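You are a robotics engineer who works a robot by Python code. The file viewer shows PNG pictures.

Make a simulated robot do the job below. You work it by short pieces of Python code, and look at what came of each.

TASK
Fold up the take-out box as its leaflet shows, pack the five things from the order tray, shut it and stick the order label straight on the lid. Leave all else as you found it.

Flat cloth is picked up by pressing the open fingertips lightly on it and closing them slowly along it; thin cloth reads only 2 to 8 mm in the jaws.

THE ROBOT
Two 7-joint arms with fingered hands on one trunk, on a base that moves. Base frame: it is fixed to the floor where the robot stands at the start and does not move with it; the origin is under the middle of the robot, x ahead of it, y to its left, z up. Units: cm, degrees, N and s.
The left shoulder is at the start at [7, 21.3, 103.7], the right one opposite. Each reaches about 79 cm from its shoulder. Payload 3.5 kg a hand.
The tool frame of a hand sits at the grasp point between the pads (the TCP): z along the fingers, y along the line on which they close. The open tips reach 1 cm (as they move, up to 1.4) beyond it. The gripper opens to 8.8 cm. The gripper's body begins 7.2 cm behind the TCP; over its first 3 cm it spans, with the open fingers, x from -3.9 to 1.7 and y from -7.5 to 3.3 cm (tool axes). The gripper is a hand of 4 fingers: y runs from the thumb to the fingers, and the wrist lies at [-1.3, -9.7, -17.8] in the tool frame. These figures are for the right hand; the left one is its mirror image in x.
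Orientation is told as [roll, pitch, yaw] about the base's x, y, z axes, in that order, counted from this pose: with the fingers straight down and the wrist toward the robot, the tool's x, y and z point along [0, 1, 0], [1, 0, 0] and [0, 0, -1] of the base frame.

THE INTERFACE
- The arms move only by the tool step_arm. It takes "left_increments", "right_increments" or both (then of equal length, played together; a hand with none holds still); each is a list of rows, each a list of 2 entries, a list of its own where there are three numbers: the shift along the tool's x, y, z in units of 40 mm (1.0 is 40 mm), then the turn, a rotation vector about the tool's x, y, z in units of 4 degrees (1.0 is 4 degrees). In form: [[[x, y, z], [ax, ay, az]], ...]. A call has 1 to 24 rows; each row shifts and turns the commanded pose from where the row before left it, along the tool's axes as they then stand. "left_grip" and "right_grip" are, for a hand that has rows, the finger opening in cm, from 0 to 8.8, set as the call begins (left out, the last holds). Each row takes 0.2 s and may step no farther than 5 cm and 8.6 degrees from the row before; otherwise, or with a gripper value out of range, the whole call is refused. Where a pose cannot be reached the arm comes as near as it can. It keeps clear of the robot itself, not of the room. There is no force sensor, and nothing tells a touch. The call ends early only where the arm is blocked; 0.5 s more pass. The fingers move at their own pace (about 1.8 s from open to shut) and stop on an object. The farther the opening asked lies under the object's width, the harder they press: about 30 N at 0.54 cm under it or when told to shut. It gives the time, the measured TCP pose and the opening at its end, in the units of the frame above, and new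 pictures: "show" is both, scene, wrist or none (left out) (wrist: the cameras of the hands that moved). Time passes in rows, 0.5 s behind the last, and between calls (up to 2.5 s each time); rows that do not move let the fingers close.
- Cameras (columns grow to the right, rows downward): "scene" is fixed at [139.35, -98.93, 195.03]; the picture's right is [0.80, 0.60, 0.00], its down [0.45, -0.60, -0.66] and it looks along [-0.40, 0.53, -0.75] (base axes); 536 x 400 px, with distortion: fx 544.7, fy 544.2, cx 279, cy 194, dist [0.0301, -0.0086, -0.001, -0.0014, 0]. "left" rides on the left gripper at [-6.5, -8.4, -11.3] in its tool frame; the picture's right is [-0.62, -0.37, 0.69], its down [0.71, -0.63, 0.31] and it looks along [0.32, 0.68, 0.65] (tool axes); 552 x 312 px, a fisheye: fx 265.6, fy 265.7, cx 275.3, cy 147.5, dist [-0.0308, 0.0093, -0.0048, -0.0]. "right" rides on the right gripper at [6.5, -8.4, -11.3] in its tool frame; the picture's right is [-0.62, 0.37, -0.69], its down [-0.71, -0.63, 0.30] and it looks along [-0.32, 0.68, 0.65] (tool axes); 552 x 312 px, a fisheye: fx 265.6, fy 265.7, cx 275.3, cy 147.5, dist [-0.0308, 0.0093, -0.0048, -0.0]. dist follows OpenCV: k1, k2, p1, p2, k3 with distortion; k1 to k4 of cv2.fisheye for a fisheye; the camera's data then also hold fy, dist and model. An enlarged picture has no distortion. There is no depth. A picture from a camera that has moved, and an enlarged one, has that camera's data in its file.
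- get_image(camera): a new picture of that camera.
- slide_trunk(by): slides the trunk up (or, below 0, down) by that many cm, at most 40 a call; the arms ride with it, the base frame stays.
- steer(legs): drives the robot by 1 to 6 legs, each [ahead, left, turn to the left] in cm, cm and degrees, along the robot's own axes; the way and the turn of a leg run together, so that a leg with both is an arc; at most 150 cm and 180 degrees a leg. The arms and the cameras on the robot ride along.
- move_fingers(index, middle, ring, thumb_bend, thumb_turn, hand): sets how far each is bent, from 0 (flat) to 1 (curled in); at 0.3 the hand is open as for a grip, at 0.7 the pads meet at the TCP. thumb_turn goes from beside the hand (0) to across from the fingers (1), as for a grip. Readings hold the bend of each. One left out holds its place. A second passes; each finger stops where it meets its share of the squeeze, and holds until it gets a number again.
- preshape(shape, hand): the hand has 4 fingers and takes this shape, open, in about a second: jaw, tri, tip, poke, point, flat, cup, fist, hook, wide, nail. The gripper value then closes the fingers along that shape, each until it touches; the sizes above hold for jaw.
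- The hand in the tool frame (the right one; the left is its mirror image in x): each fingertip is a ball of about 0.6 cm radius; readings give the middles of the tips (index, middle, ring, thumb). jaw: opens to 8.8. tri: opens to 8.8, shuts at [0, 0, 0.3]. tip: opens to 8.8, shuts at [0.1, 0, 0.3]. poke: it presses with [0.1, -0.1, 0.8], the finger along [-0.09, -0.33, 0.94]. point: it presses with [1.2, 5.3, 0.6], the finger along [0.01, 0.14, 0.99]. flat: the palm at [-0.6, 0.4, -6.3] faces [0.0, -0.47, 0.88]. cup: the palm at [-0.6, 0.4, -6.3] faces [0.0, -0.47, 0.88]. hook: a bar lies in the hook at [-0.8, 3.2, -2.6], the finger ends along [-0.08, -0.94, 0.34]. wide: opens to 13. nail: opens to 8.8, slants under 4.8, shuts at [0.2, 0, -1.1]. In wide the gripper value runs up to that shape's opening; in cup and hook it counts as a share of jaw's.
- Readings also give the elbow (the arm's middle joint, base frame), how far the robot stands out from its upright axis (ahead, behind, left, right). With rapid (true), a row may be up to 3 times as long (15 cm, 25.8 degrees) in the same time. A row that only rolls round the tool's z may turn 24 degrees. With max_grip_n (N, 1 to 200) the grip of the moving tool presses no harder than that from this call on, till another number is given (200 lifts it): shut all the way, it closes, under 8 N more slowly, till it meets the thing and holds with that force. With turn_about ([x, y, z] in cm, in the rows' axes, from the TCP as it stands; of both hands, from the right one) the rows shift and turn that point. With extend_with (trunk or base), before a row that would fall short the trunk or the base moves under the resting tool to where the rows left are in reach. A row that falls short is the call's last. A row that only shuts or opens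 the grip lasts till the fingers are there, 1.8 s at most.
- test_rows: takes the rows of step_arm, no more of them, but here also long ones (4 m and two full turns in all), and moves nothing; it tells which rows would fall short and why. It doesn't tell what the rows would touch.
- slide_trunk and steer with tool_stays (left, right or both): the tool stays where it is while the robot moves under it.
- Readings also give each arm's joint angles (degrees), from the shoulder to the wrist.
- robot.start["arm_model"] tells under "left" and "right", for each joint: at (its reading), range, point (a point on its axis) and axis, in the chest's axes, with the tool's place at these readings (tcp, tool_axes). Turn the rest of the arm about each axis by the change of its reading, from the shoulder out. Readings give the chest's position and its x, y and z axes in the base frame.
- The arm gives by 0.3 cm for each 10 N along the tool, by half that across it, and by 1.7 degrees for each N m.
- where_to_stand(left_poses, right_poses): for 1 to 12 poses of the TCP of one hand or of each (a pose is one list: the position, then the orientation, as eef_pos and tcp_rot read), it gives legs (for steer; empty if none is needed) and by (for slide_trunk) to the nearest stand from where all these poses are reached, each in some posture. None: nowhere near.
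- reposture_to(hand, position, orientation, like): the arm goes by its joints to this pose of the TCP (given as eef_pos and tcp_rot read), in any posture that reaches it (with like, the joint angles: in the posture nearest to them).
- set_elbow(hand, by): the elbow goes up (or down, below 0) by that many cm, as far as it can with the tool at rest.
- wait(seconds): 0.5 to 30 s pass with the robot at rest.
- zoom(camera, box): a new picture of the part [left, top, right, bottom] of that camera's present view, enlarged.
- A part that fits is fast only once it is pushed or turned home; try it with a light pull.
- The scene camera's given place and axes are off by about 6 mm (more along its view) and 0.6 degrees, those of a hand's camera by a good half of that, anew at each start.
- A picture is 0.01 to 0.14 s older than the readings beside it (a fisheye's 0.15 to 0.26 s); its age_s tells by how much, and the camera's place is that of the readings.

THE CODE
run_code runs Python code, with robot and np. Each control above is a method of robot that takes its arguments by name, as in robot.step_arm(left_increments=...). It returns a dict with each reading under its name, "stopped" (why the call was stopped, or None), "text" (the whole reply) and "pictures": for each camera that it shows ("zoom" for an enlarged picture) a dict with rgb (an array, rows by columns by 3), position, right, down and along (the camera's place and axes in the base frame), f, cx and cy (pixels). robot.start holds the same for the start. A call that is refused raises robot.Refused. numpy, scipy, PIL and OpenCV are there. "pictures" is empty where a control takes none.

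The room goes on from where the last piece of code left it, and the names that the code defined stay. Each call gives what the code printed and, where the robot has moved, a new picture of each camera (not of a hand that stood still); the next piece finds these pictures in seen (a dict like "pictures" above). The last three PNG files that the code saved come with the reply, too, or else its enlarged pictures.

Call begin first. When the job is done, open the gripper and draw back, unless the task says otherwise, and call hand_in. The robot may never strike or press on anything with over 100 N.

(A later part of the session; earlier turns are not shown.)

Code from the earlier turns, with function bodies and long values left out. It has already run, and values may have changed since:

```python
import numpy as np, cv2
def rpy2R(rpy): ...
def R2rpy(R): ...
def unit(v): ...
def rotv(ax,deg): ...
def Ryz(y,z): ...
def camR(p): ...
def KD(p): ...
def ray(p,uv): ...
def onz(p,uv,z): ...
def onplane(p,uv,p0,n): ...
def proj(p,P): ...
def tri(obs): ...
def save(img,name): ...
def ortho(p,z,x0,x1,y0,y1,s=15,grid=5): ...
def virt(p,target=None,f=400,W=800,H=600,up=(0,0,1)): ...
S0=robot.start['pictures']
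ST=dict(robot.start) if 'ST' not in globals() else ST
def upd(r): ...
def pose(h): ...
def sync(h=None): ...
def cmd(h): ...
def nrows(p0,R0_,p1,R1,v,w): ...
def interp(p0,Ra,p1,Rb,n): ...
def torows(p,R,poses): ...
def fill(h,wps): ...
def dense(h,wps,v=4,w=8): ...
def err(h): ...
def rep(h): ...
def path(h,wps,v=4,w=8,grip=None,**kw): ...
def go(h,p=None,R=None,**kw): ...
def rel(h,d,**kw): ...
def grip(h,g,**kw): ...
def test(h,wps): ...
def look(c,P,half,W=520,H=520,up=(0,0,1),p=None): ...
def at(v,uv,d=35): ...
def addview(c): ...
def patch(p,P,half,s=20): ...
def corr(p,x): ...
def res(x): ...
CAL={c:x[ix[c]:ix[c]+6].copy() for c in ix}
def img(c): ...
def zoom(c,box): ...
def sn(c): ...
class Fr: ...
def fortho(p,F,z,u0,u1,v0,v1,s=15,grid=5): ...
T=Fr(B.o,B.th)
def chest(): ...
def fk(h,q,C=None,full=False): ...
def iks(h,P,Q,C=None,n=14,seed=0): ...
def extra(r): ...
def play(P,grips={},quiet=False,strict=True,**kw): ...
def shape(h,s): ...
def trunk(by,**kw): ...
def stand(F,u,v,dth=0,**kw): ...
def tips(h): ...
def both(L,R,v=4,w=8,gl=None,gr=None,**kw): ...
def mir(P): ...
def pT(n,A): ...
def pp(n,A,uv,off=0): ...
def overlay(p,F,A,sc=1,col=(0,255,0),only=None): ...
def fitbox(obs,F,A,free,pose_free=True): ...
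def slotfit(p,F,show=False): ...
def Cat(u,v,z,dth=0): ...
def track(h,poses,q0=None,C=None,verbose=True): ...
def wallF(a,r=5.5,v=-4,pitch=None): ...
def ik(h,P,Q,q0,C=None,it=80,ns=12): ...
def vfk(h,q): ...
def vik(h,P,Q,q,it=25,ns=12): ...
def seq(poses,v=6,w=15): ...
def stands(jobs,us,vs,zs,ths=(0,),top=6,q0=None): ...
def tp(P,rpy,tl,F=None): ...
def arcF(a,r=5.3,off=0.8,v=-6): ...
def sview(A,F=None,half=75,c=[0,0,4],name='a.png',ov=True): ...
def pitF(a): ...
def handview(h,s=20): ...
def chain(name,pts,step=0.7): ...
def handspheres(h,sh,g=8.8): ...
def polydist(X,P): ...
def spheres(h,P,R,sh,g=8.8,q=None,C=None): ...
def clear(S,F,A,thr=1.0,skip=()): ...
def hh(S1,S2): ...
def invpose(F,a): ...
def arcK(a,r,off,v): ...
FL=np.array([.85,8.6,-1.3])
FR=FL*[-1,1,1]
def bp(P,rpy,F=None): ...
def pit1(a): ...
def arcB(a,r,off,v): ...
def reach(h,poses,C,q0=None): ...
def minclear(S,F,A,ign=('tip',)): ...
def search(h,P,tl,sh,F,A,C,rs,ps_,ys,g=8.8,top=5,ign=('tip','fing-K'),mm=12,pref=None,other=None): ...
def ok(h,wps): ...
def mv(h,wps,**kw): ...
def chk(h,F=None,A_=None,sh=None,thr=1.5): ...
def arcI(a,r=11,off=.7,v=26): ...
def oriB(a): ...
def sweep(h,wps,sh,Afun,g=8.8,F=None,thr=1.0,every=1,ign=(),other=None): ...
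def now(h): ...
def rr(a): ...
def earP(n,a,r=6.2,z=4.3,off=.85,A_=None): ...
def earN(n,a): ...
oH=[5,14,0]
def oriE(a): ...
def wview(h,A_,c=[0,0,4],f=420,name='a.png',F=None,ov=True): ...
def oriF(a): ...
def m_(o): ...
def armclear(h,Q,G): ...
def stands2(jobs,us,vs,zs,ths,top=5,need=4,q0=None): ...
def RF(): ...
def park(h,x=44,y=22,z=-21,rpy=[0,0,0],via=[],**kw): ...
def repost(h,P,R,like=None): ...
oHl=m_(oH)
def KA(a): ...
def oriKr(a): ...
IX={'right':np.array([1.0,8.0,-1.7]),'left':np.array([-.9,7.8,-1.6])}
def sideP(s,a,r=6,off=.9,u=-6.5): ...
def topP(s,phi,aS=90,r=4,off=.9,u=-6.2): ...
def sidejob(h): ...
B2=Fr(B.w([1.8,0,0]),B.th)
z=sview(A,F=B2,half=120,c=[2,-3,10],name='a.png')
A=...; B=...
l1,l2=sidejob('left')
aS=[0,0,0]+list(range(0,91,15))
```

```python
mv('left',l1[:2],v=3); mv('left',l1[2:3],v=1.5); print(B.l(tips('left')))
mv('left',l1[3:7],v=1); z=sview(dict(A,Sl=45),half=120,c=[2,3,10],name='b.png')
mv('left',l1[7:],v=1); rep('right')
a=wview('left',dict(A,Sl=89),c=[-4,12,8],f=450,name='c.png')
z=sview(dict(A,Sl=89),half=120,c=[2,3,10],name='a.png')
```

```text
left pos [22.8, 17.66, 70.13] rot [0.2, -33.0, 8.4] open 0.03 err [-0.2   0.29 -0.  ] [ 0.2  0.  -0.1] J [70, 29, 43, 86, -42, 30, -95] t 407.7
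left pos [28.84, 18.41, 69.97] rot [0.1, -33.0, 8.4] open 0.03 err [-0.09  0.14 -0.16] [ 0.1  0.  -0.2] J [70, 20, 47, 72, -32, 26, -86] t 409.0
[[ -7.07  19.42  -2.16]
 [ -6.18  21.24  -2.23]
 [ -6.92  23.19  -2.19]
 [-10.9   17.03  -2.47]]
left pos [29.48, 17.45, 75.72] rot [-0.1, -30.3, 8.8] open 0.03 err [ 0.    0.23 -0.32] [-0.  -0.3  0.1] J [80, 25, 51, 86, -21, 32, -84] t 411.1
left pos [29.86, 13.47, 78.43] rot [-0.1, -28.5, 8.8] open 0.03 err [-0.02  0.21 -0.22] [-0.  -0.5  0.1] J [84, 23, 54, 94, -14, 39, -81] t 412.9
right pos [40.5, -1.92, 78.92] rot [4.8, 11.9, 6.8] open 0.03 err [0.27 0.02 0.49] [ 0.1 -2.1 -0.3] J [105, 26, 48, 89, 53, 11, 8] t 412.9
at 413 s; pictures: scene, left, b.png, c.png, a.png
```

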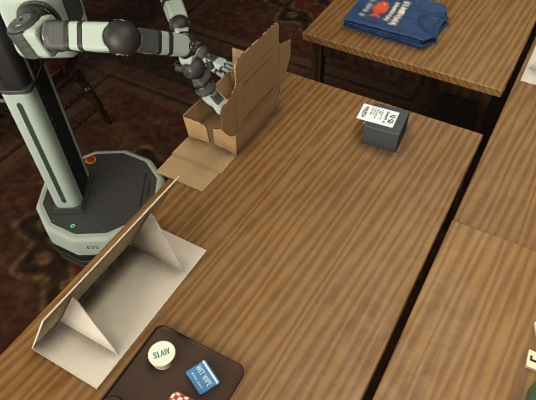

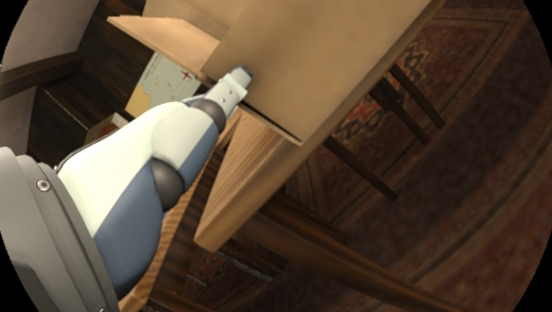

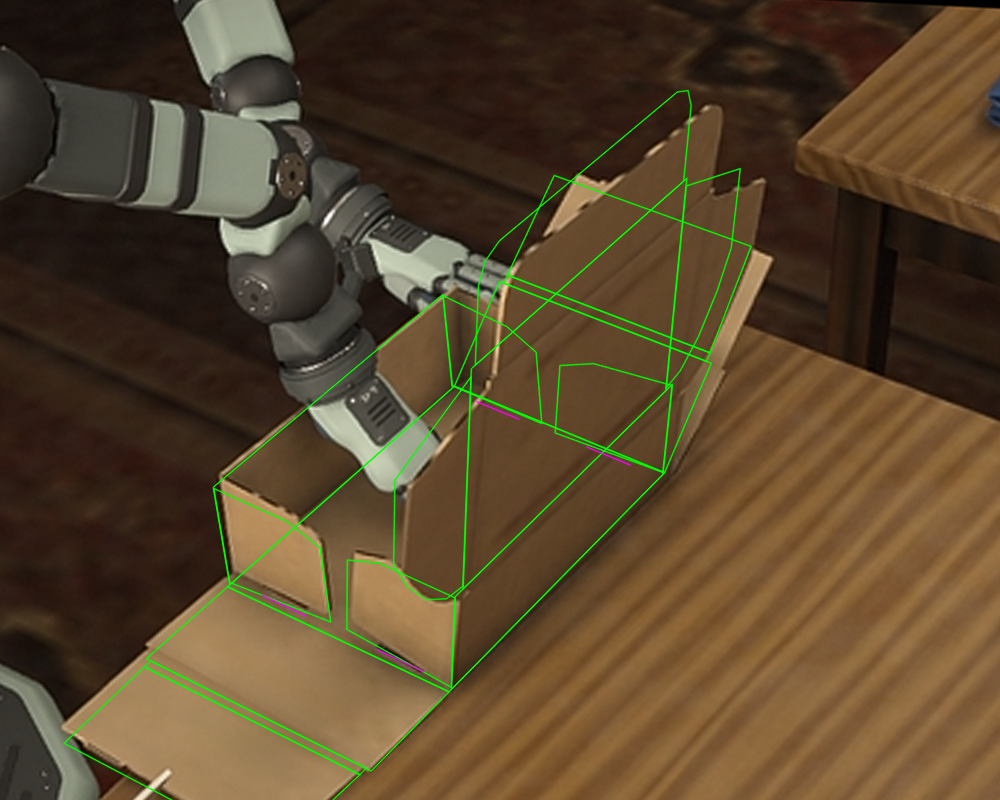

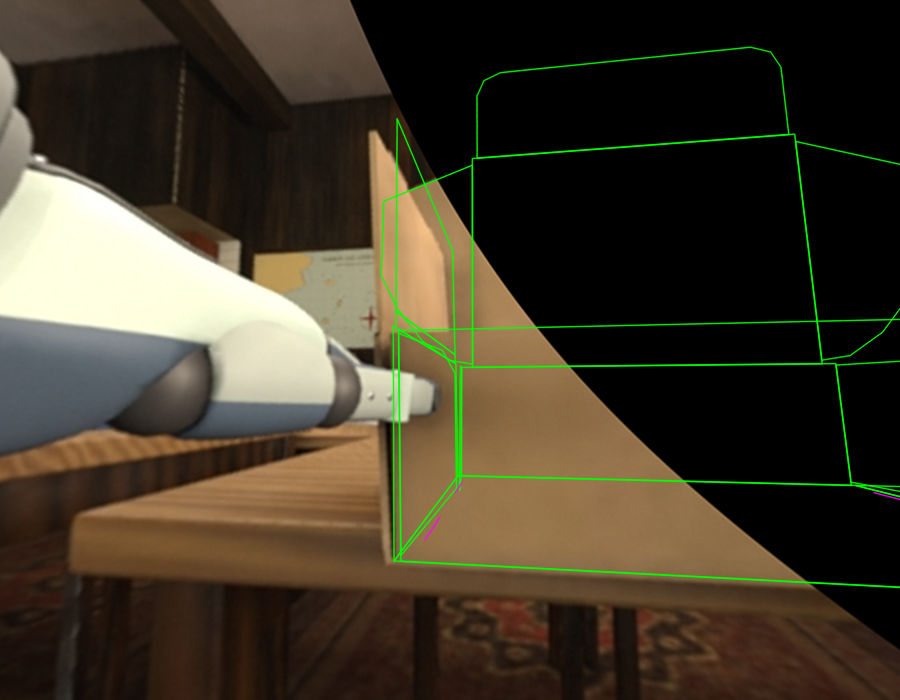

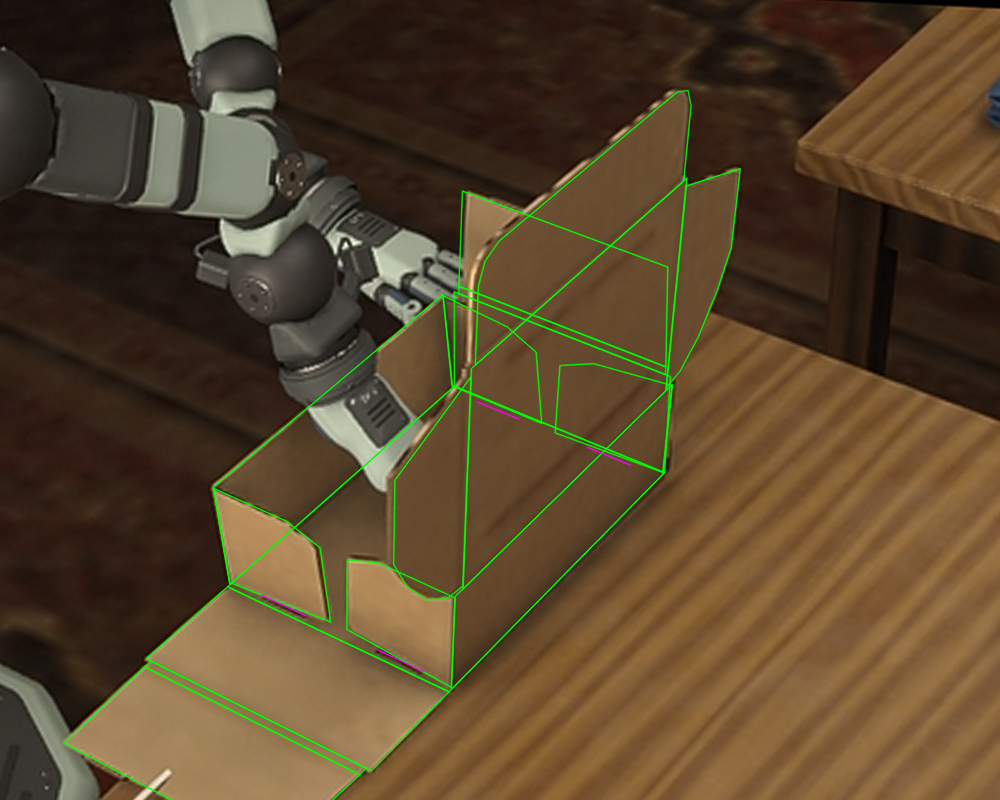

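```python
ph=[0]+list(range(0,111,15))
sweep('left',l2,'flat',lambda i:dict(A,Sl=np.interp(ph[i],[0,60,110],[89,86,78]),Gl=ph[i]/2,Il=ph[i]/2),other=now('right'),thr=.5)
mv('left',l2[:6],v=1); a=wview('left',dict(A,Sl=86,Gl=30,Il=30),c=[-4,12,8],f=450,name='c.png')
```

```text
0 [90, 25, 59, 99, 3, 38, -71] 0.0 {'ttip-F': -0.2, 'fing-F': 0.5, 'fing-Fl': 0.4, 'fing-Sl': 0.0, 'tip-Sl': 0.0, 'fing-Gl': 0.2, 'tip-Gl': 0.2, 'fing-Il': 0.1, 'tip-Il': 0.2}
1 [96, 26, 63, 102, 15, 36, -63] 0.0 {'fing-Il': -0.0, 'tip-Il': 0.0}
2 [96, 25, 63, 103, 16, 38, -61] 0.0 {'fing-Il': 0.0, 'tip-Il': -0.1}
3 [96, 23, 63, 103, 17, 39, -60] 0.0 {'fing-Il': 0.0, 'tip-Il': -0.2}
4 [96, 22, 63, 103, 17, 40, -60] 0.0 {'fing-Il': 0.0, 'tip-Il': -0.3}
5 [95, 21, 63, 102, 17, 42, -60] 0.0 {'fing-Il': 0.0, 'tip-Il': -0.3}
6 [93, 20, 62, 102, 14, 43, -62] 0.0 {'fing-Il': 0.0, 'tip-Il': -0.4}
7 [92, 20, 61, 101, 10, 44, -64] 0.0 {'tip-Gl': 0.4, 'fing-Il': 0.0, 'tip-Il': -0.4}
8 [91, 19, 59, 100, 5, 44, -67] 0.0 {'tip-Fl': 0.3, 'tip-Sl': 0.5, 'fing-Gl': -0.0, 'tip-Gl': -0.2, 'fing-Il': -0.2, 'tip-Il': -0.5}
left pos [29.95, 10.02, 85.23] rot [-0.2, -22.8, 9.1] open 0.03 err [ 0.01  0.21 -0.04] [-0.1 -0.8  0.4] J [93, 22, 66, 104, 18, 43, -62] t 416.0
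at 416 s; pictures: scene, left, c.png
```

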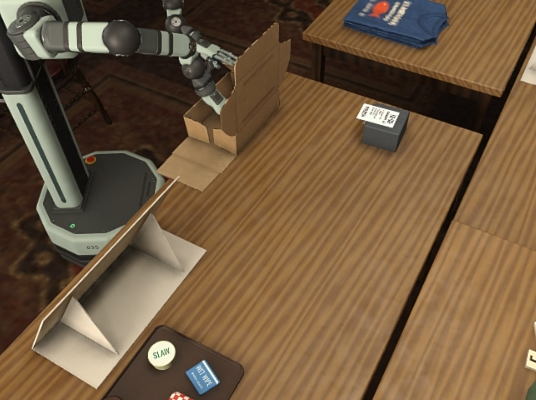

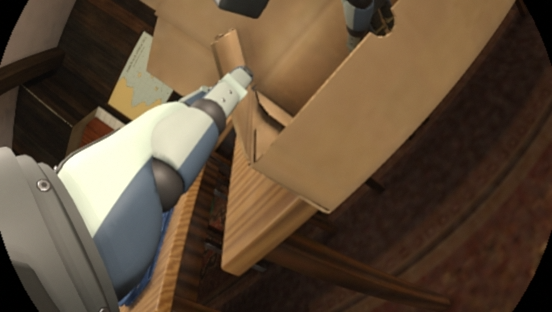

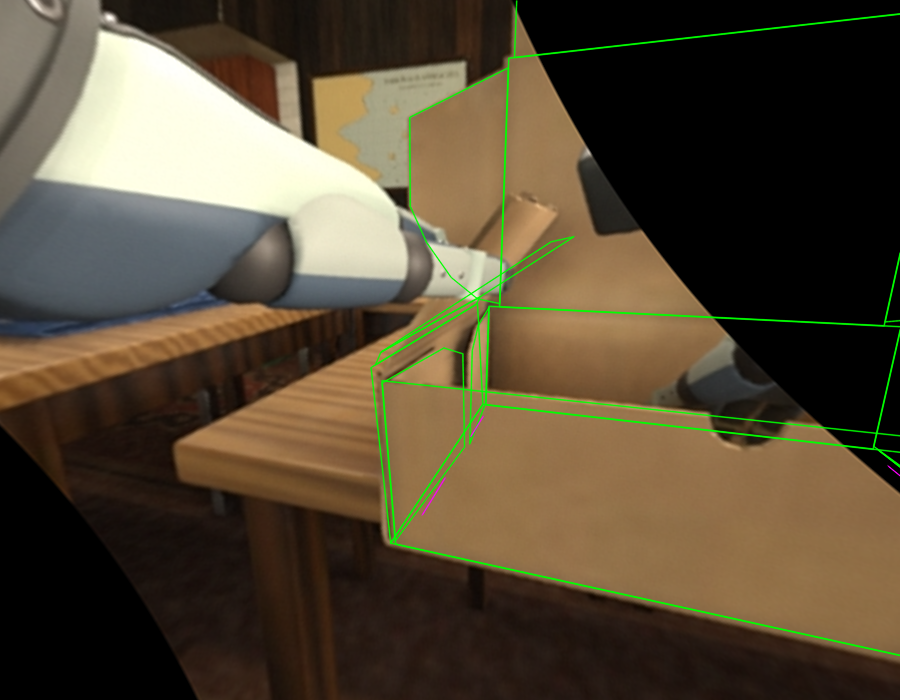

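```python
mv('left',[tp(topP(1,f,87,r=4.3),[0,-20,0],IX['left']) for f in range(65,106,8)],v=0.8)
rep('right'); a=wview('left',dict(A,Sl=87,Gl=50,Il=50),c=[-4,12,8],f=600,name='c.png')
b=wview('right',dict(A,Sl=87,Gl=50,Il=50),c=[0,12,6],f=450,name='b.png')
```

```text
left pos [30.16, 7.95, 82.54] rot [-0.1, -20.9, 8.9] open 8.03 err [0.1  0.08 0.18] [ 0.  -0.9  0.2] J [91, 18, 64, 101, 17, 44, -60] t 417.8
right pos [40.5, -1.84, 78.96] rot [5.0, 11.9, 6.9] open 0.03 err [0.27 0.1  0.53] [ 0.3 -2.1 -0.3] J [106, 26, 48, 89, 54, 11, 8] t 417.8
at 418 s; pictures: scene, left, c.png, b.png
```

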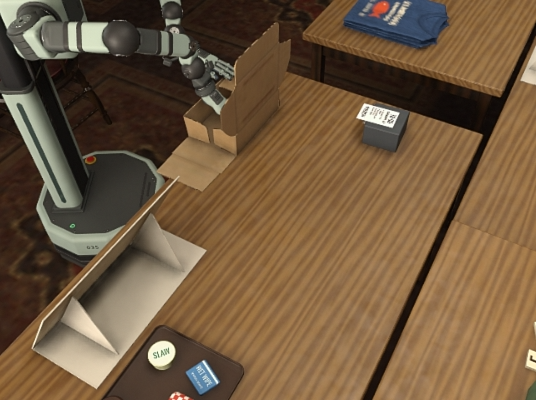

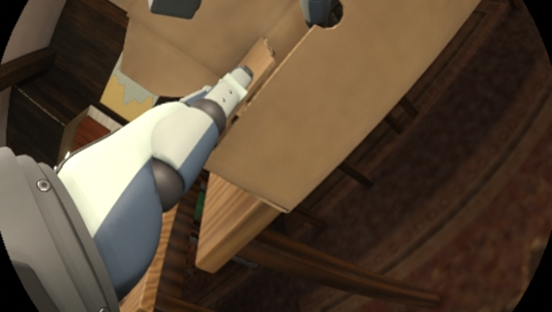

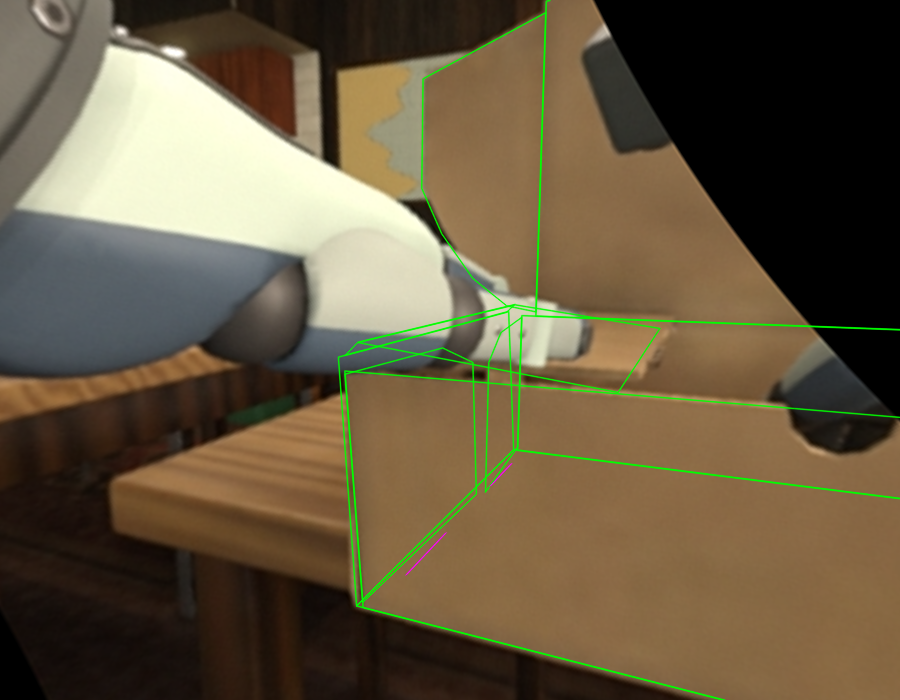

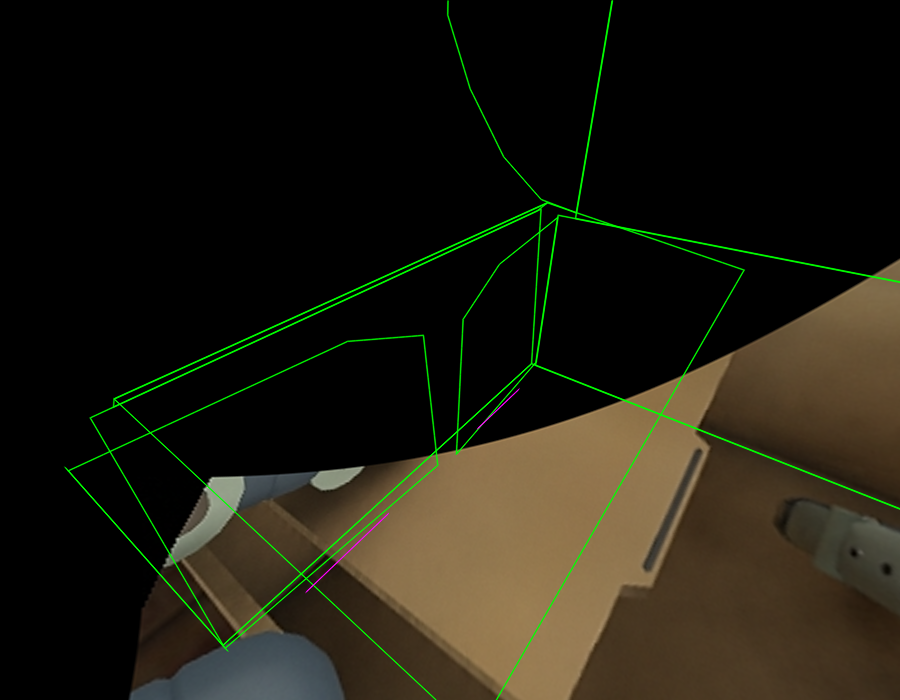

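```python
mv('left',[tp([-6.3,10,12],[0,-20,0],IX['left']),tp([-6.5,14,15],[0,-20,0],IX['left']),tp([-13,17,16],[0,-15,0],IX['left'])],v=1.5)
a=wview('left',dict(A,Sl=60,Gl=31,Il=31),c=[-4,14,8],f=700,name='a.png')
```

```text
left pos [21.95, 14.81, 89.93] rot [0.0, -15.4, 8.5] open 8.03 err [ 0.22 -0.04 -0.26] [ 0.1 -0.4 -0.1] J [104, 38, 69, 117, 34, 32, -54] t 421.0
at 421 s; pictures: scene, left, a.png
```

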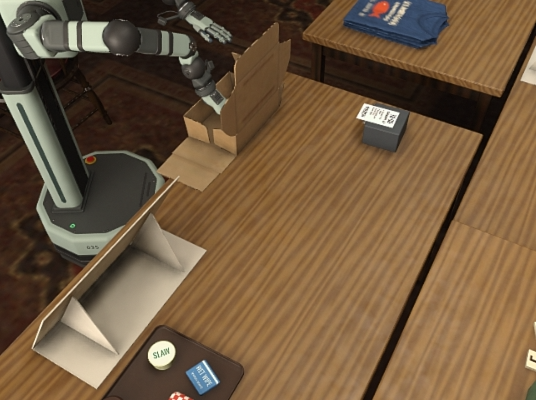

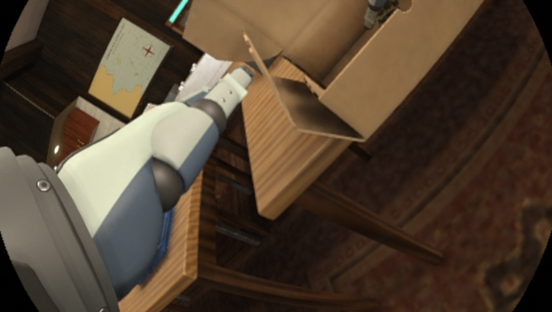

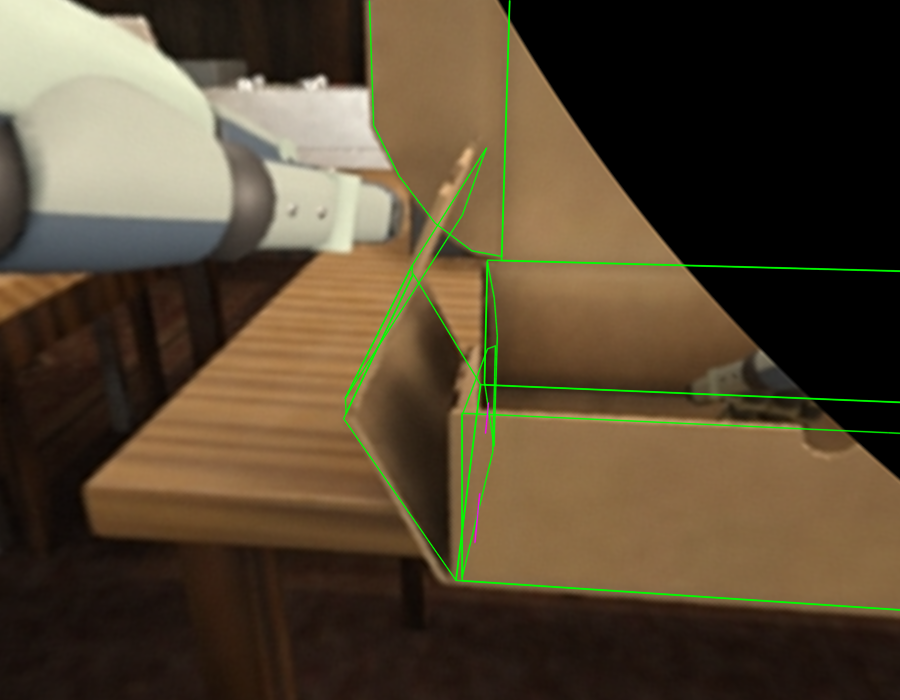

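```python
A.update(Sl=61,Gl=29,Il=29,F=86)
def unpress(h,up=3):
    p,R=cmd(h); d=unit(np.r_[(R@[0,1,0])[:2],0])
    path(h,[p+d*0.7+[0,0,1.2],p+d*0.9+[0,0,up]],v=0.6,quiet=True)
unpress('right')
mv('right',[tp([2,-3,14],oH,FR),tp([-14,-12,17],[0,0,10],FR)],v=3)
mv('left',[tp([-16,17,20],[0,0,10],FL)],v=3)
stand(T,-85,30,-30)
print(B.l(tips('left')),B.l(tips('right')))
z=sview(A,half=120,c=[2,-3,10],name='a.png')
```

```text
right hand would fall short: row 2 (row 2: joint 4 at its end (1 is at the shoulder); short by 5.2 cm and 5.0 degrees; the last pose is in reach with the trunk moved by -15.0 cm; with extend_with the robot looks for a place from which the rows are in reach)
Traceback (most recent call last):
  File "code99", line 7, in <module>
    mv('right',[tp([2,-3,14],oH,FR),tp([-14,-12,17],[0,0,10],FR)],v=3)
    ~~^^^^^^^^^^^^^^^^^^^^^^^^^^^^^^^^^^^^^^^^^^^^^^^^^^^^^^^^^^^^^^^^
  File "code48", line 9, in mv
    if not ok(h,wps): raise RuntimeError('not in reach; nothing moved')
                      ^^^^^^^^^^^^^^^^^^^^^^^^^^^^^^^^^^^^^^^^^^^^^^^^^
RuntimeError: not in reach; nothing moved
at 423 s; pictures: scene, right
```

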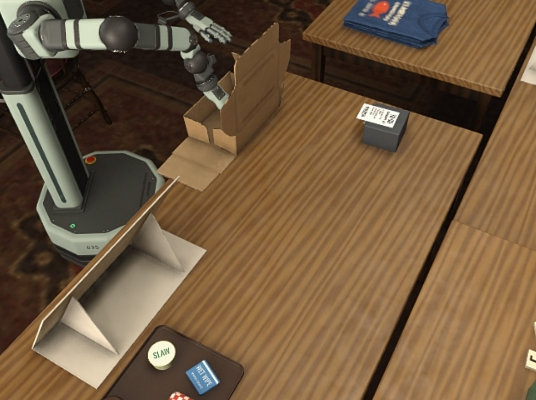

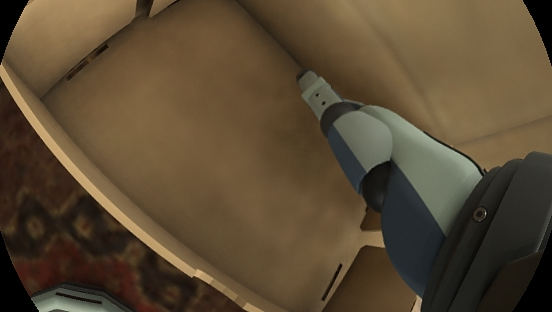

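```python
mv('right',[tp([2,-3,14],oH,FR),tp([-2,-5,17],[0,10,10],FR)],v=3)
pS=corr(S0['scene'],CAL['scene']); pS2=img('scene')
for uv in[(53,170),(110,122),(88,100),(0,150)]: print(T.l(onz(pS2,uv,0)).round())
save(look('scene',T.w([-120,10,-60]),110,W=700,H=600)['rgb'],'a.png')
```

```text
right pos [34.67, -6.98, 95.47] rot [0.1, 9.8, 18.6] open 0.03 err [-0.1   0.09 -0.07] [ 0.2 -0.2 -0.1] J [134, 34, 52, 116, 68, 0, 6] t 424.7
[-134.   13.  -78.]
[-133.   55.  -78.]
[-156.   64.  -78.]
[-168.   11.  -78.]
at 425 s; pictures: scene, right, a.png
```

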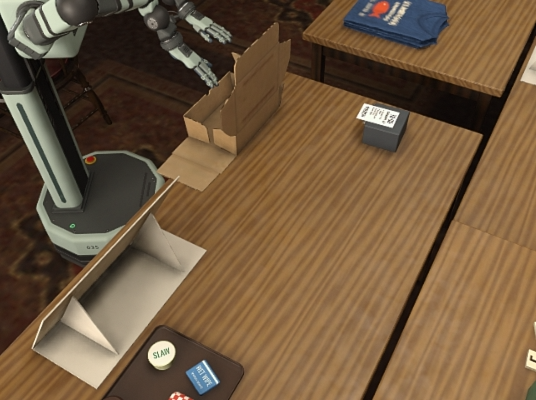

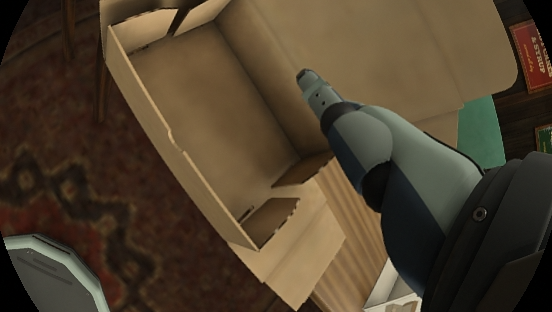

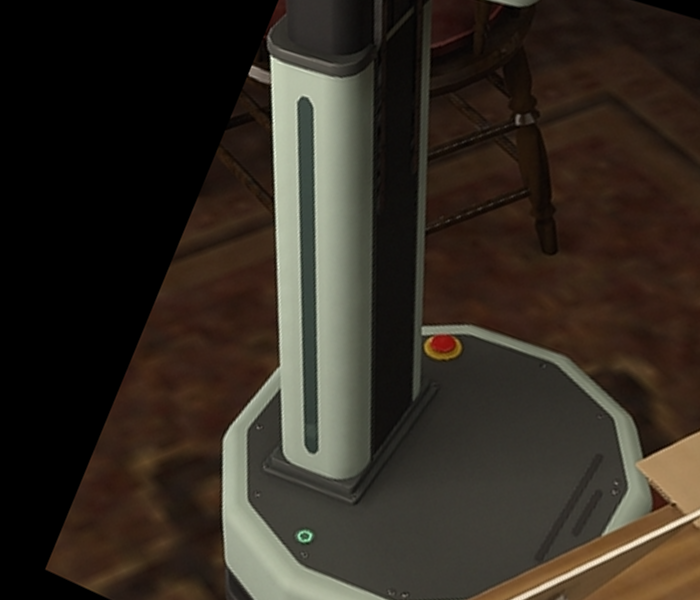

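```python
rel('left',[0,0,6],quiet=True); rel('right',[0,0,3],quiet=True)
r=upd(robot.steer(legs=[[0,0,-60]])); sync(); print(r['stopped'],extra(r))
stand(T,-84,30,-30)
print(B.l(tips('left'))[1],B.l(tips('right'))[1])
z=sview(A,half=120,c=[2,-3,10],name='a.png')
```

```text
None []
[] None [-21.01, 7.48, -21.8] [-84.66  29.52]
[-11.63 -11.69  21.79] [-27.23 -32.22  20.42]
at 433 s; pictures: scene, right, left, a.png
```

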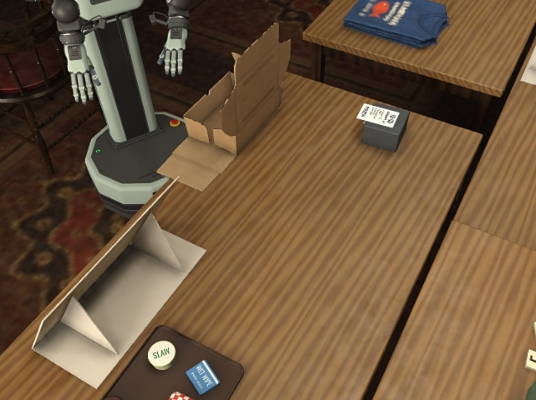

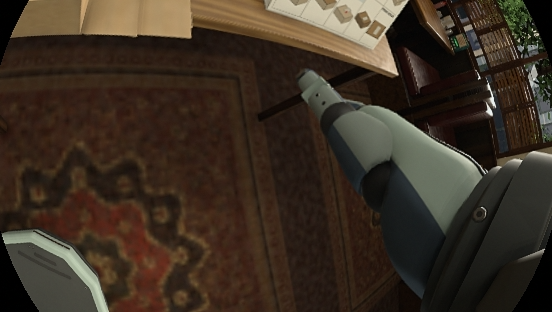

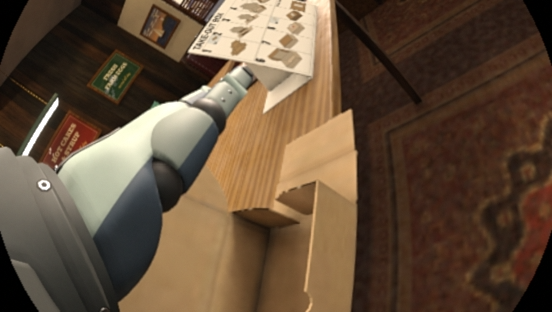

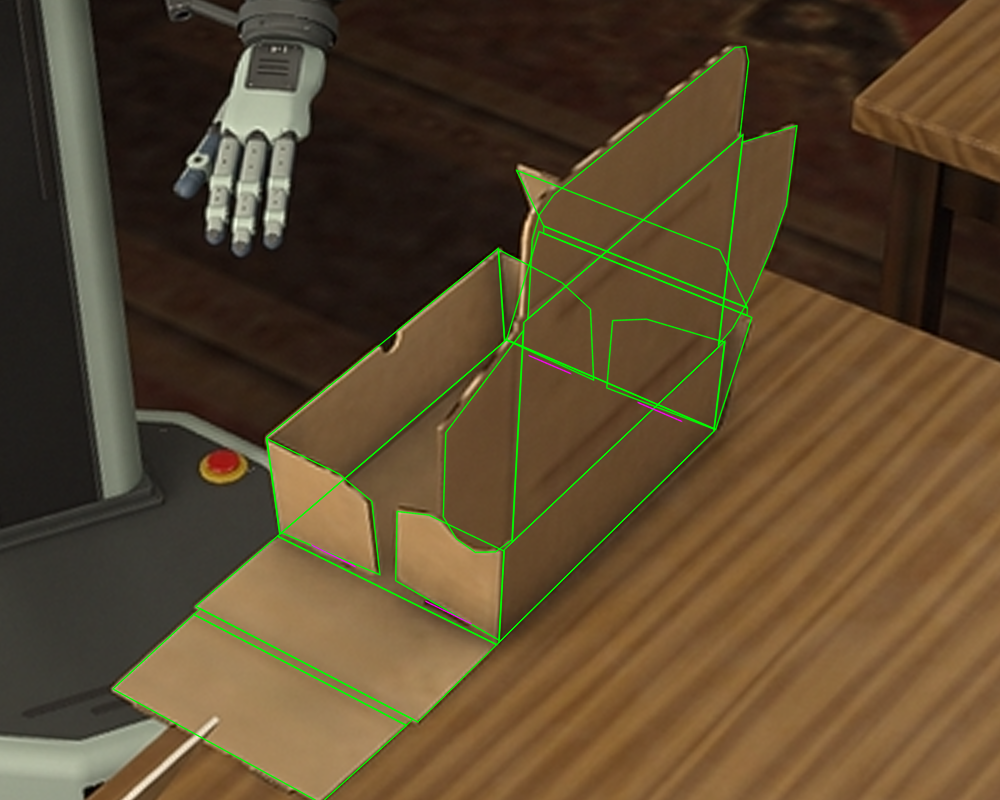

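```python
IX['right']=np.array(ST['right_fingertips'][0]); print(IX['right'])
wl=[tp([-2,1,19],[0,10,-10],FL),tp([2,2.5,14],oHl,FL),tp([3.3,2.5,2],oHl,FL)]
sweep('left',wl,'flat',A); mv('left',wl,v=3); mv('left',[tp([3.3,2.5,-0.8],oHl,FL)],v=1)
r1,r2=sidejob('right')
sweep('right',r1,'flat',lambda i:dict(A,Sr=aS[i]),other=now('left'),thr=.3)
mv('right',r1[:2],v=3); mv('right',r1[2:3],v=1.5); print(B.l(tips('right')))
z=sview(A,half=120,c=[2,-3,10],name='b.png')
```

```text
[ 0.93  7.83 -1.77]
0 [135, 14, 47, 98, 59, -12, 8] 0.0 {}
1 [128, 13, 39, 89, 51, -14, 14] 0.0 {}
2 [112, 11, 35, 83, 43, -4, 15] 0.0 {}
left pos [39.05, 0.85, 81.09] rot [-5.1, 14.1, 8.7] open 8.03 err [ 0.06 -0.01 -0.14] [-0.1  0.1  0.1] J [106, 18, 50, 81, 55, 3, 6] t 436.6
left pos [39.14, 0.57, 78.8] rot [-4.9, 12.7, 8.8] open 8.03 err [ 0.15 -0.29  0.37] [ 0.3 -1.3  0.1] J [103, 17, 49, 79, 53, 6, 6] t 437.6
0 [94, 35, 37, 99, -24, 29, -80] 0.0 {}
1 [74, 29, 38, 80, -41, 25, -86] 0.0 {}
2 [72, 20, 44, 64, -31, 20, -78] 0.0 {}
3 [74, 21, 44, 67, -30, 20, -78] 0.0 {'fing-Sr': -0.5, 'tip-Sr': -0.2, 'fing-Gr': -0.1, 'tip-Gr': 0.1, 'fing-Ir': -0.4, 'tip-Ir': -0.1}
4 [77, 23, 45, 71, -28, 22, -78] 0.0 {'fing-Sr': -0.3, 'tip-Sr': -0.1, 'fing-Gr': 0.1}
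5 [81, 24, 45, 76, -24, 23, -78] 0.0 {'fing-Sr': -0.5, 'tip-Sr': -0.1}
6 [84, 25, 46, 80, -21, 25, -77] 0.0 {'fing-Sr': -0.4, 'tip-Sr': -0.1}
7 [86, 25, 46, 84, -18, 27, -76] 0.0 {'fing-Sr': -0.3, 'tip-Sr': -0.1}
8 [88, 25, 47, 87, -15, 29, -75] 0.0 {'ttip-F': 0.1, 'ttip-Fr': 0.2, 'fing-Sr': -0.2, 'tip-Sr': -0.0}
9 [88, 24, 48, 89, -13, 32, -74] 0.0 {'ttip-F': 0.0, 'fing-Fr': 0.2, 'tip-Fr': 0.2, 'fing-Sr': -0.0, 'tip-Sr': -0.0}
right pos [29.12, -22.59, 70.69] rot [0.1, -33.1, 8.6] open 0.03 err [-0.03  0.06  0.11] [ 0.1 -0.1  0. ] J [76, 28, 35, 82, -42, 27, -85] t 440.3
right pos [35.62, -21.54, 70.54] rot [0.0, -33.0, 8.6] open 0.03 err [ 0.04  0.14 -0.04] [ 0. -0. -0.] J [73, 19, 42, 64, -32, 21, -76] t 442.7
[[ -6.44 -19.18  -2.04]
 [ -5.44 -21.01  -1.52]
 [ -6.23 -22.87  -1.58]
 [-10.1  -16.76  -1.83]]
at 443 s; pictures: scene, right, left, b.png
```

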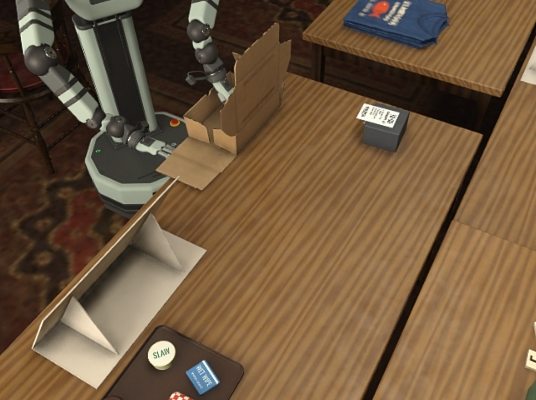

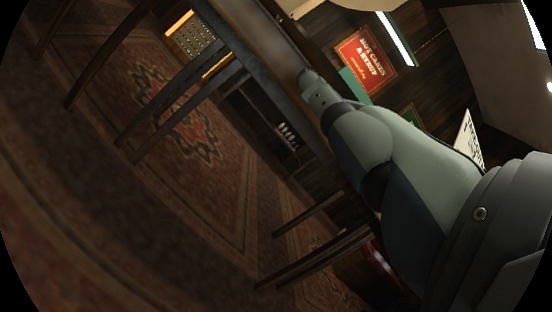

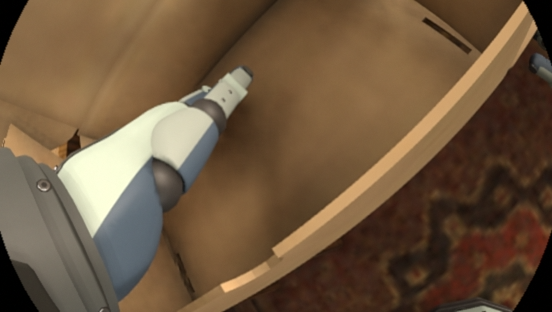

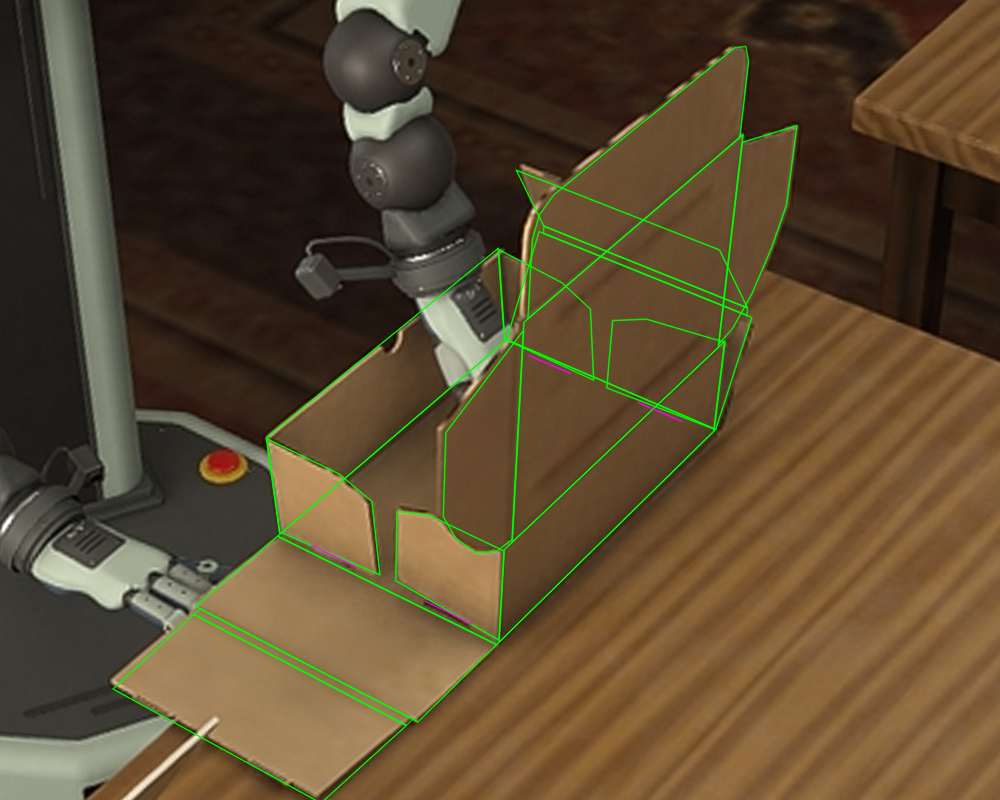

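```python
mv('right',r1[3:],v=1); rep('left')
z=sview(dict(A,Sr=89),half=70,c=[0,-12,8],name='b.png')
mv('right',r2[:2]+[tp(topP(-1,f,87.5,r=4.3),[0,-20,0],IX['right']) for f in range(10,107,8)],v=0.9)
z=sview(dict(A,Sr=88,Gr=49,Ir=49),half=70,c=[0,-12,8],name='a.png',ov=False)
```

```text
right pos [34.68, -16.78, 79.04] rot [0.5, -28.5, 8.1] open 8.07 err [ 0.15 -0.1  -0.05] [ 0.5 -0.4 -0.3] J [90, 23, 45, 90, -15, 33, -72] t 446.0
left pos [39.29, 0.7, 78.94] rot [-5.0, 12.0, 8.9] open 8.03 err [ 0.3  -0.16  0.51] [ 0.3 -2.   0.3] J [103, 17, 49, 80, 53, 7, 7] t 446.0
right pos [33.27, -11.27, 82.93] rot [0.2, -20.9, 8.6] open 0.0 err [0.11 0.13 0.26] [ 0.3 -0.9  0. ] J [97, 18, 53, 97, 9, 36, -58] t 451.1
at 451 s; pictures: scene, right, b.png, a.png
```

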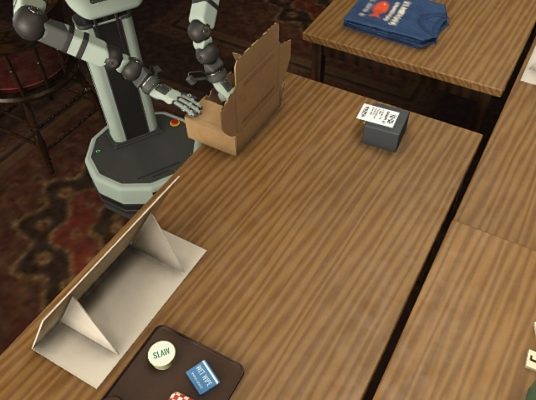

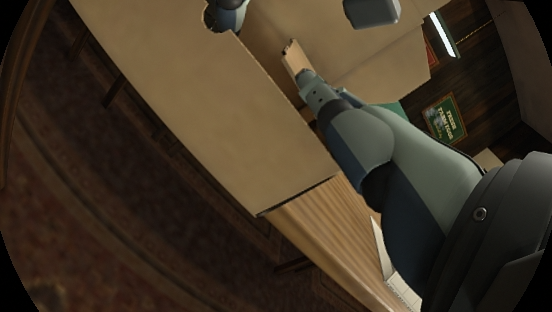

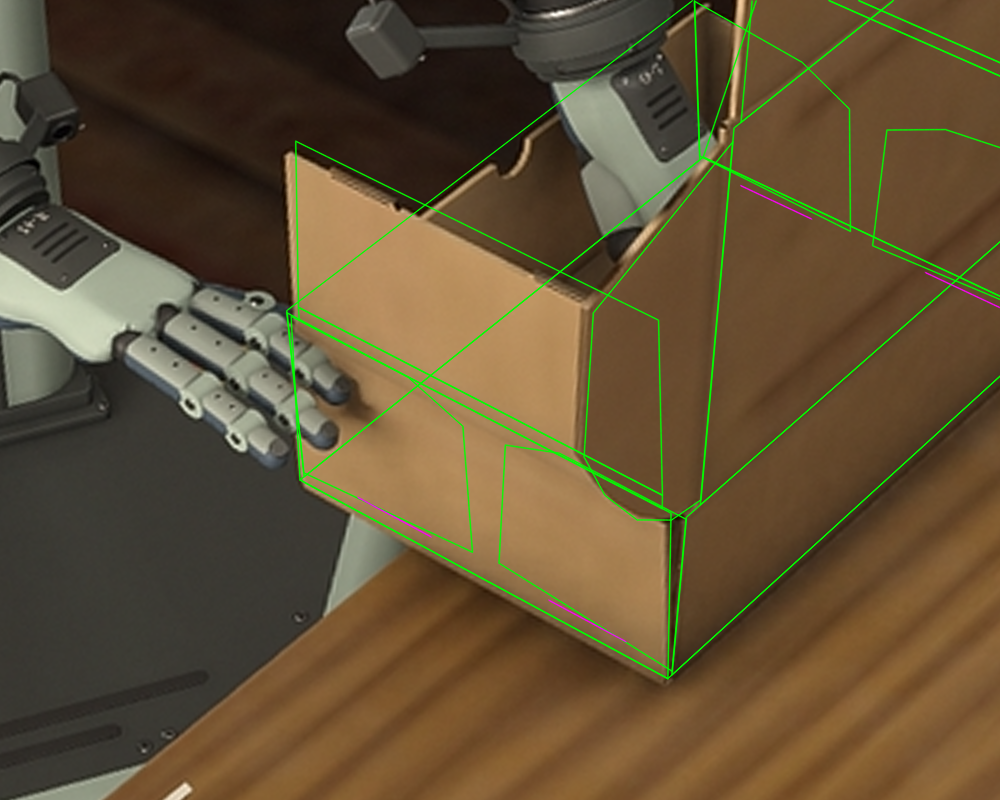

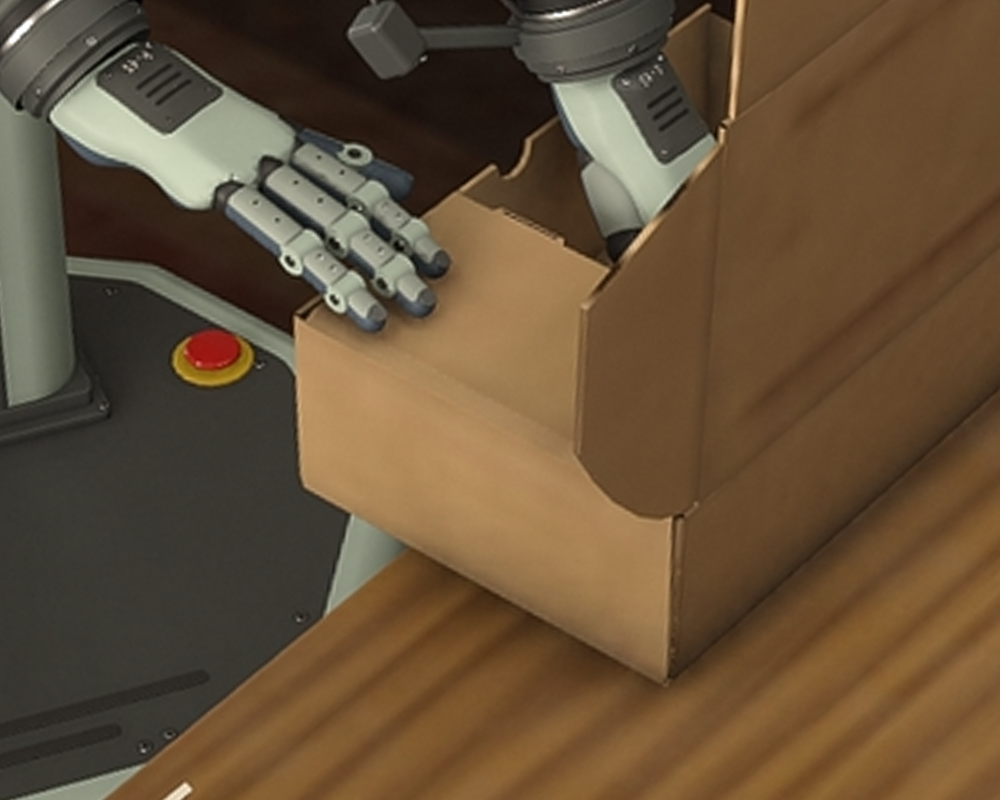

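```python
t=IX['right']
mv('right',[tp([-6.3,-10,12],[0,-20,0],t),tp([-6.5,-14,15],[0,-20,0],t),tp([-13,-16,16],[0,-15,0],t)],v=1.5)
A.update(Sr=61,Gr=29,Ir=29)
unpress('left'); mv('left',[tp([2,2.5,14],oHl,FL),tp([-3,4,19],[0,10,-10],FL)],v=3)
mv('left',[tp([-12,9,16],[0,0,-5],FL),tp([-12,9,2],[0,-15,0],FL)],v=3)
mv('right',[tp([-12,-9,2],[0,-15,0],FR)],v=3)
print(B.l(tips('left')),B.l(tips('right')),hh(now('left'),now('right')))
z=sview(A,half=110,c=[2,-3,10],name='a.png')
```

```text
right pos [26.96, -19.53, 90.57] rot [0.0, -15.1, 8.6] open 0.0 err [-0.21  0.09 -0.02] [ 0.  -0.1 -0. ] J [115, 37, 53, 114, 23, 25, -54] t 454.2
left pos [32.33, 2.91, 97.68] rot [0.1, 10.1, -1.4] open 8.03 err [ 0.11 -0.09  0.14] [ 0.1  0.1 -0.1] J [132, 24, 57, 105, 70, -6, 6] t 458.1
left pos [23.33, 5.25, 77.0] rot [0.3, -14.9, 8.4] open 8.03 err [-0.2   0.05  0.15] [ 0.3  0.1 -0.2] J [106, -22, 30, 122, 79, 28, 87] t 461.2
right pos [26.03, -10.9, 76.6] rot [-0.1, -15.1, 8.6] open 0.0 err [ 0.05  0.01 -0.25] [-0.1 -0.1 -0.1] J [92, 21, 49, 106, 6, 44, -60] t 462.8
[[-12.91   7.3    2.63]
 [-11.91   9.14   2.46]
 [-12.64  10.88   2.68]
 [-16.54   4.86   3.69]] [[-12.67  -7.05   2.3 ]
 [-11.72  -9.04   2.12]
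 [-12.48 -10.9    2.4 ]
 [-16.45  -4.75   3.45]] (-1.2, 'cam', 'cam')
at 463 s; pictures: scene, right, left, a.png
```

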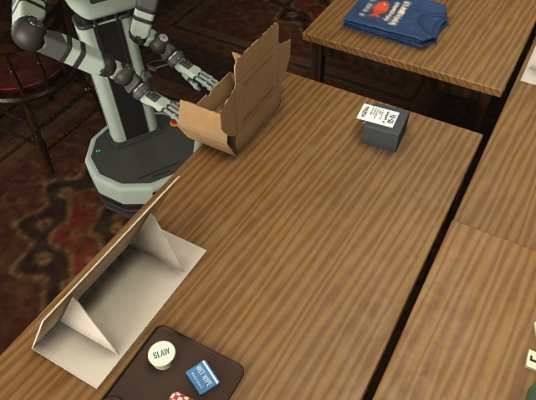

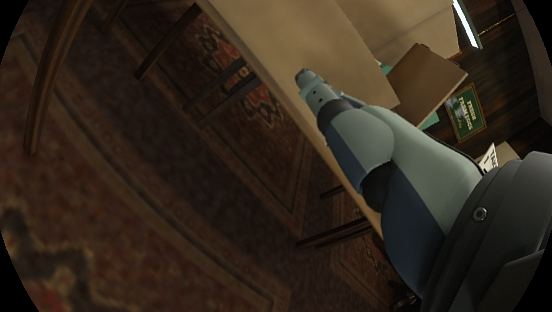

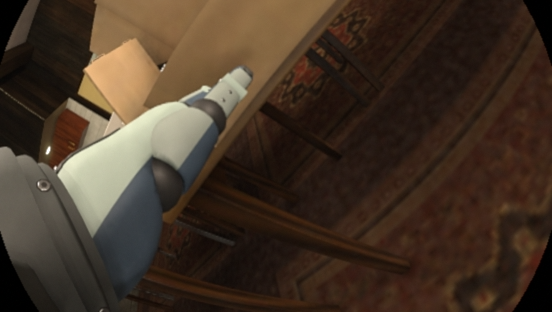

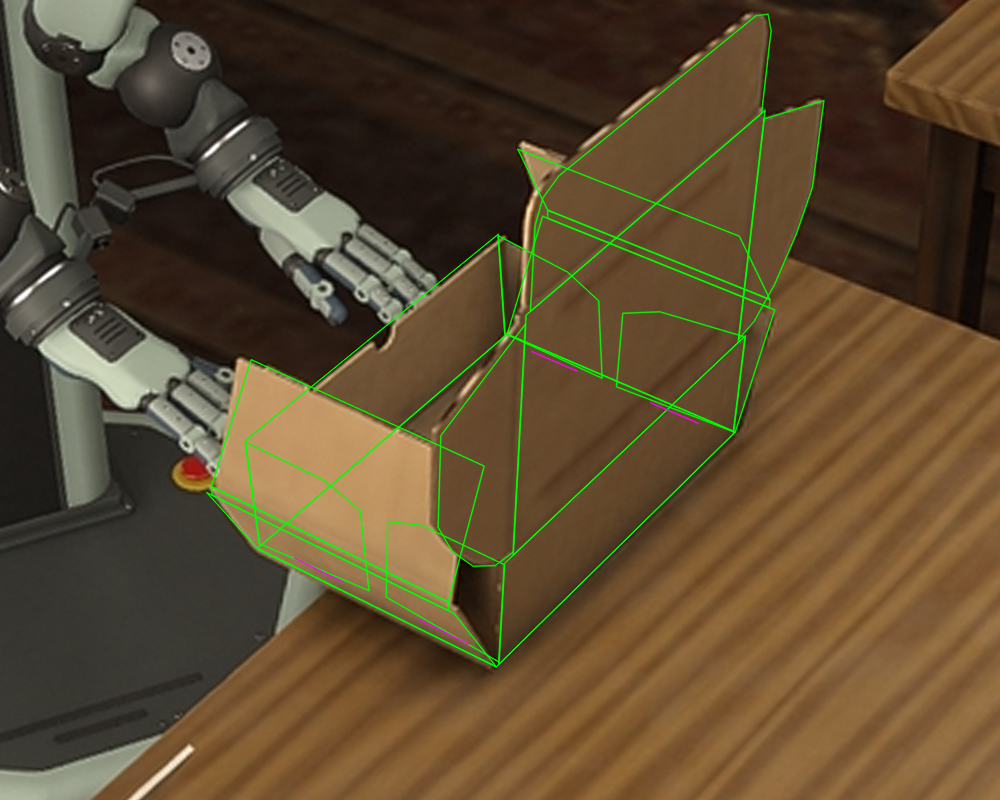

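```python
both([tp([-12,11,1.8],[0,-15,0],FL)],[tp([-12,-11,2.1],[0,-15,0],FR)],v=2)
both([tp([-3,11,1.8],[0,-15,0],FL)],[tp([-3.2,-11,2.1],[0,-15,0],FR)],v=0.8)
both([tp([-7,11,3],[0,-15,0],FL)],[tp([-7,-11,3],[0,-15,0],FR)],v=2)
B2=Fr(B.w([7,0,0]),B.th)
z=sview(A,F=B2,half=110,c=[2,-3,10],name='a.png')
```

```text
left pos [23.02, 7.2, 76.79] rot [0.3, -14.9, 8.4] open 8.03 err [-0.21  0.02  0.14] [ 0.3  0.1 -0.2] J [103, -22, 27, 124, 79, 30, 90] t 464.3
right pos [26.39, -12.82, 76.74] rot [0.0, -15.1, 8.6] open 0.0 err [ 0.11  0.07 -0.21] [ 0.  -0.1 -0. ] J [93, 23, 47, 105, 4, 41, -62] t 464.3
left pos [32.12, 8.47, 76.51] rot [0.2, -14.9, 8.4] open 8.03 err [-0.01 -0.06 -0.14] [ 0.2  0.1 -0.2] J [107, -8, 21, 113, 62, 37, 63] t 467.6
right pos [35.05, -11.63, 76.68] rot [-0.1, -15.1, 8.6] open 0.0 err [ 0.07 -0.06 -0.27] [-0.1 -0.1 -0.1] J [90, 12, 52, 83, 10, 28, -58] t 467.6
left pos [28.15, 7.9, 77.93] rot [0.2, -14.9, 8.4] open 8.03 err [-0.03 -0.03  0.08] [ 0.2  0.1 -0.2] J [108, -13, 25, 120, 71, 34, 75] t 468.7
right pos [31.18, -12.24, 77.59] rot [0.0, -15.1, 8.6] open 0.0 err [-0.05 -0.1  -0.26] [ 0.  -0.1 -0. ] J [92, 18, 52, 95, 10, 34, -59] t 468.7
at 469 s; pictures: scene, right, left, a.png
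```

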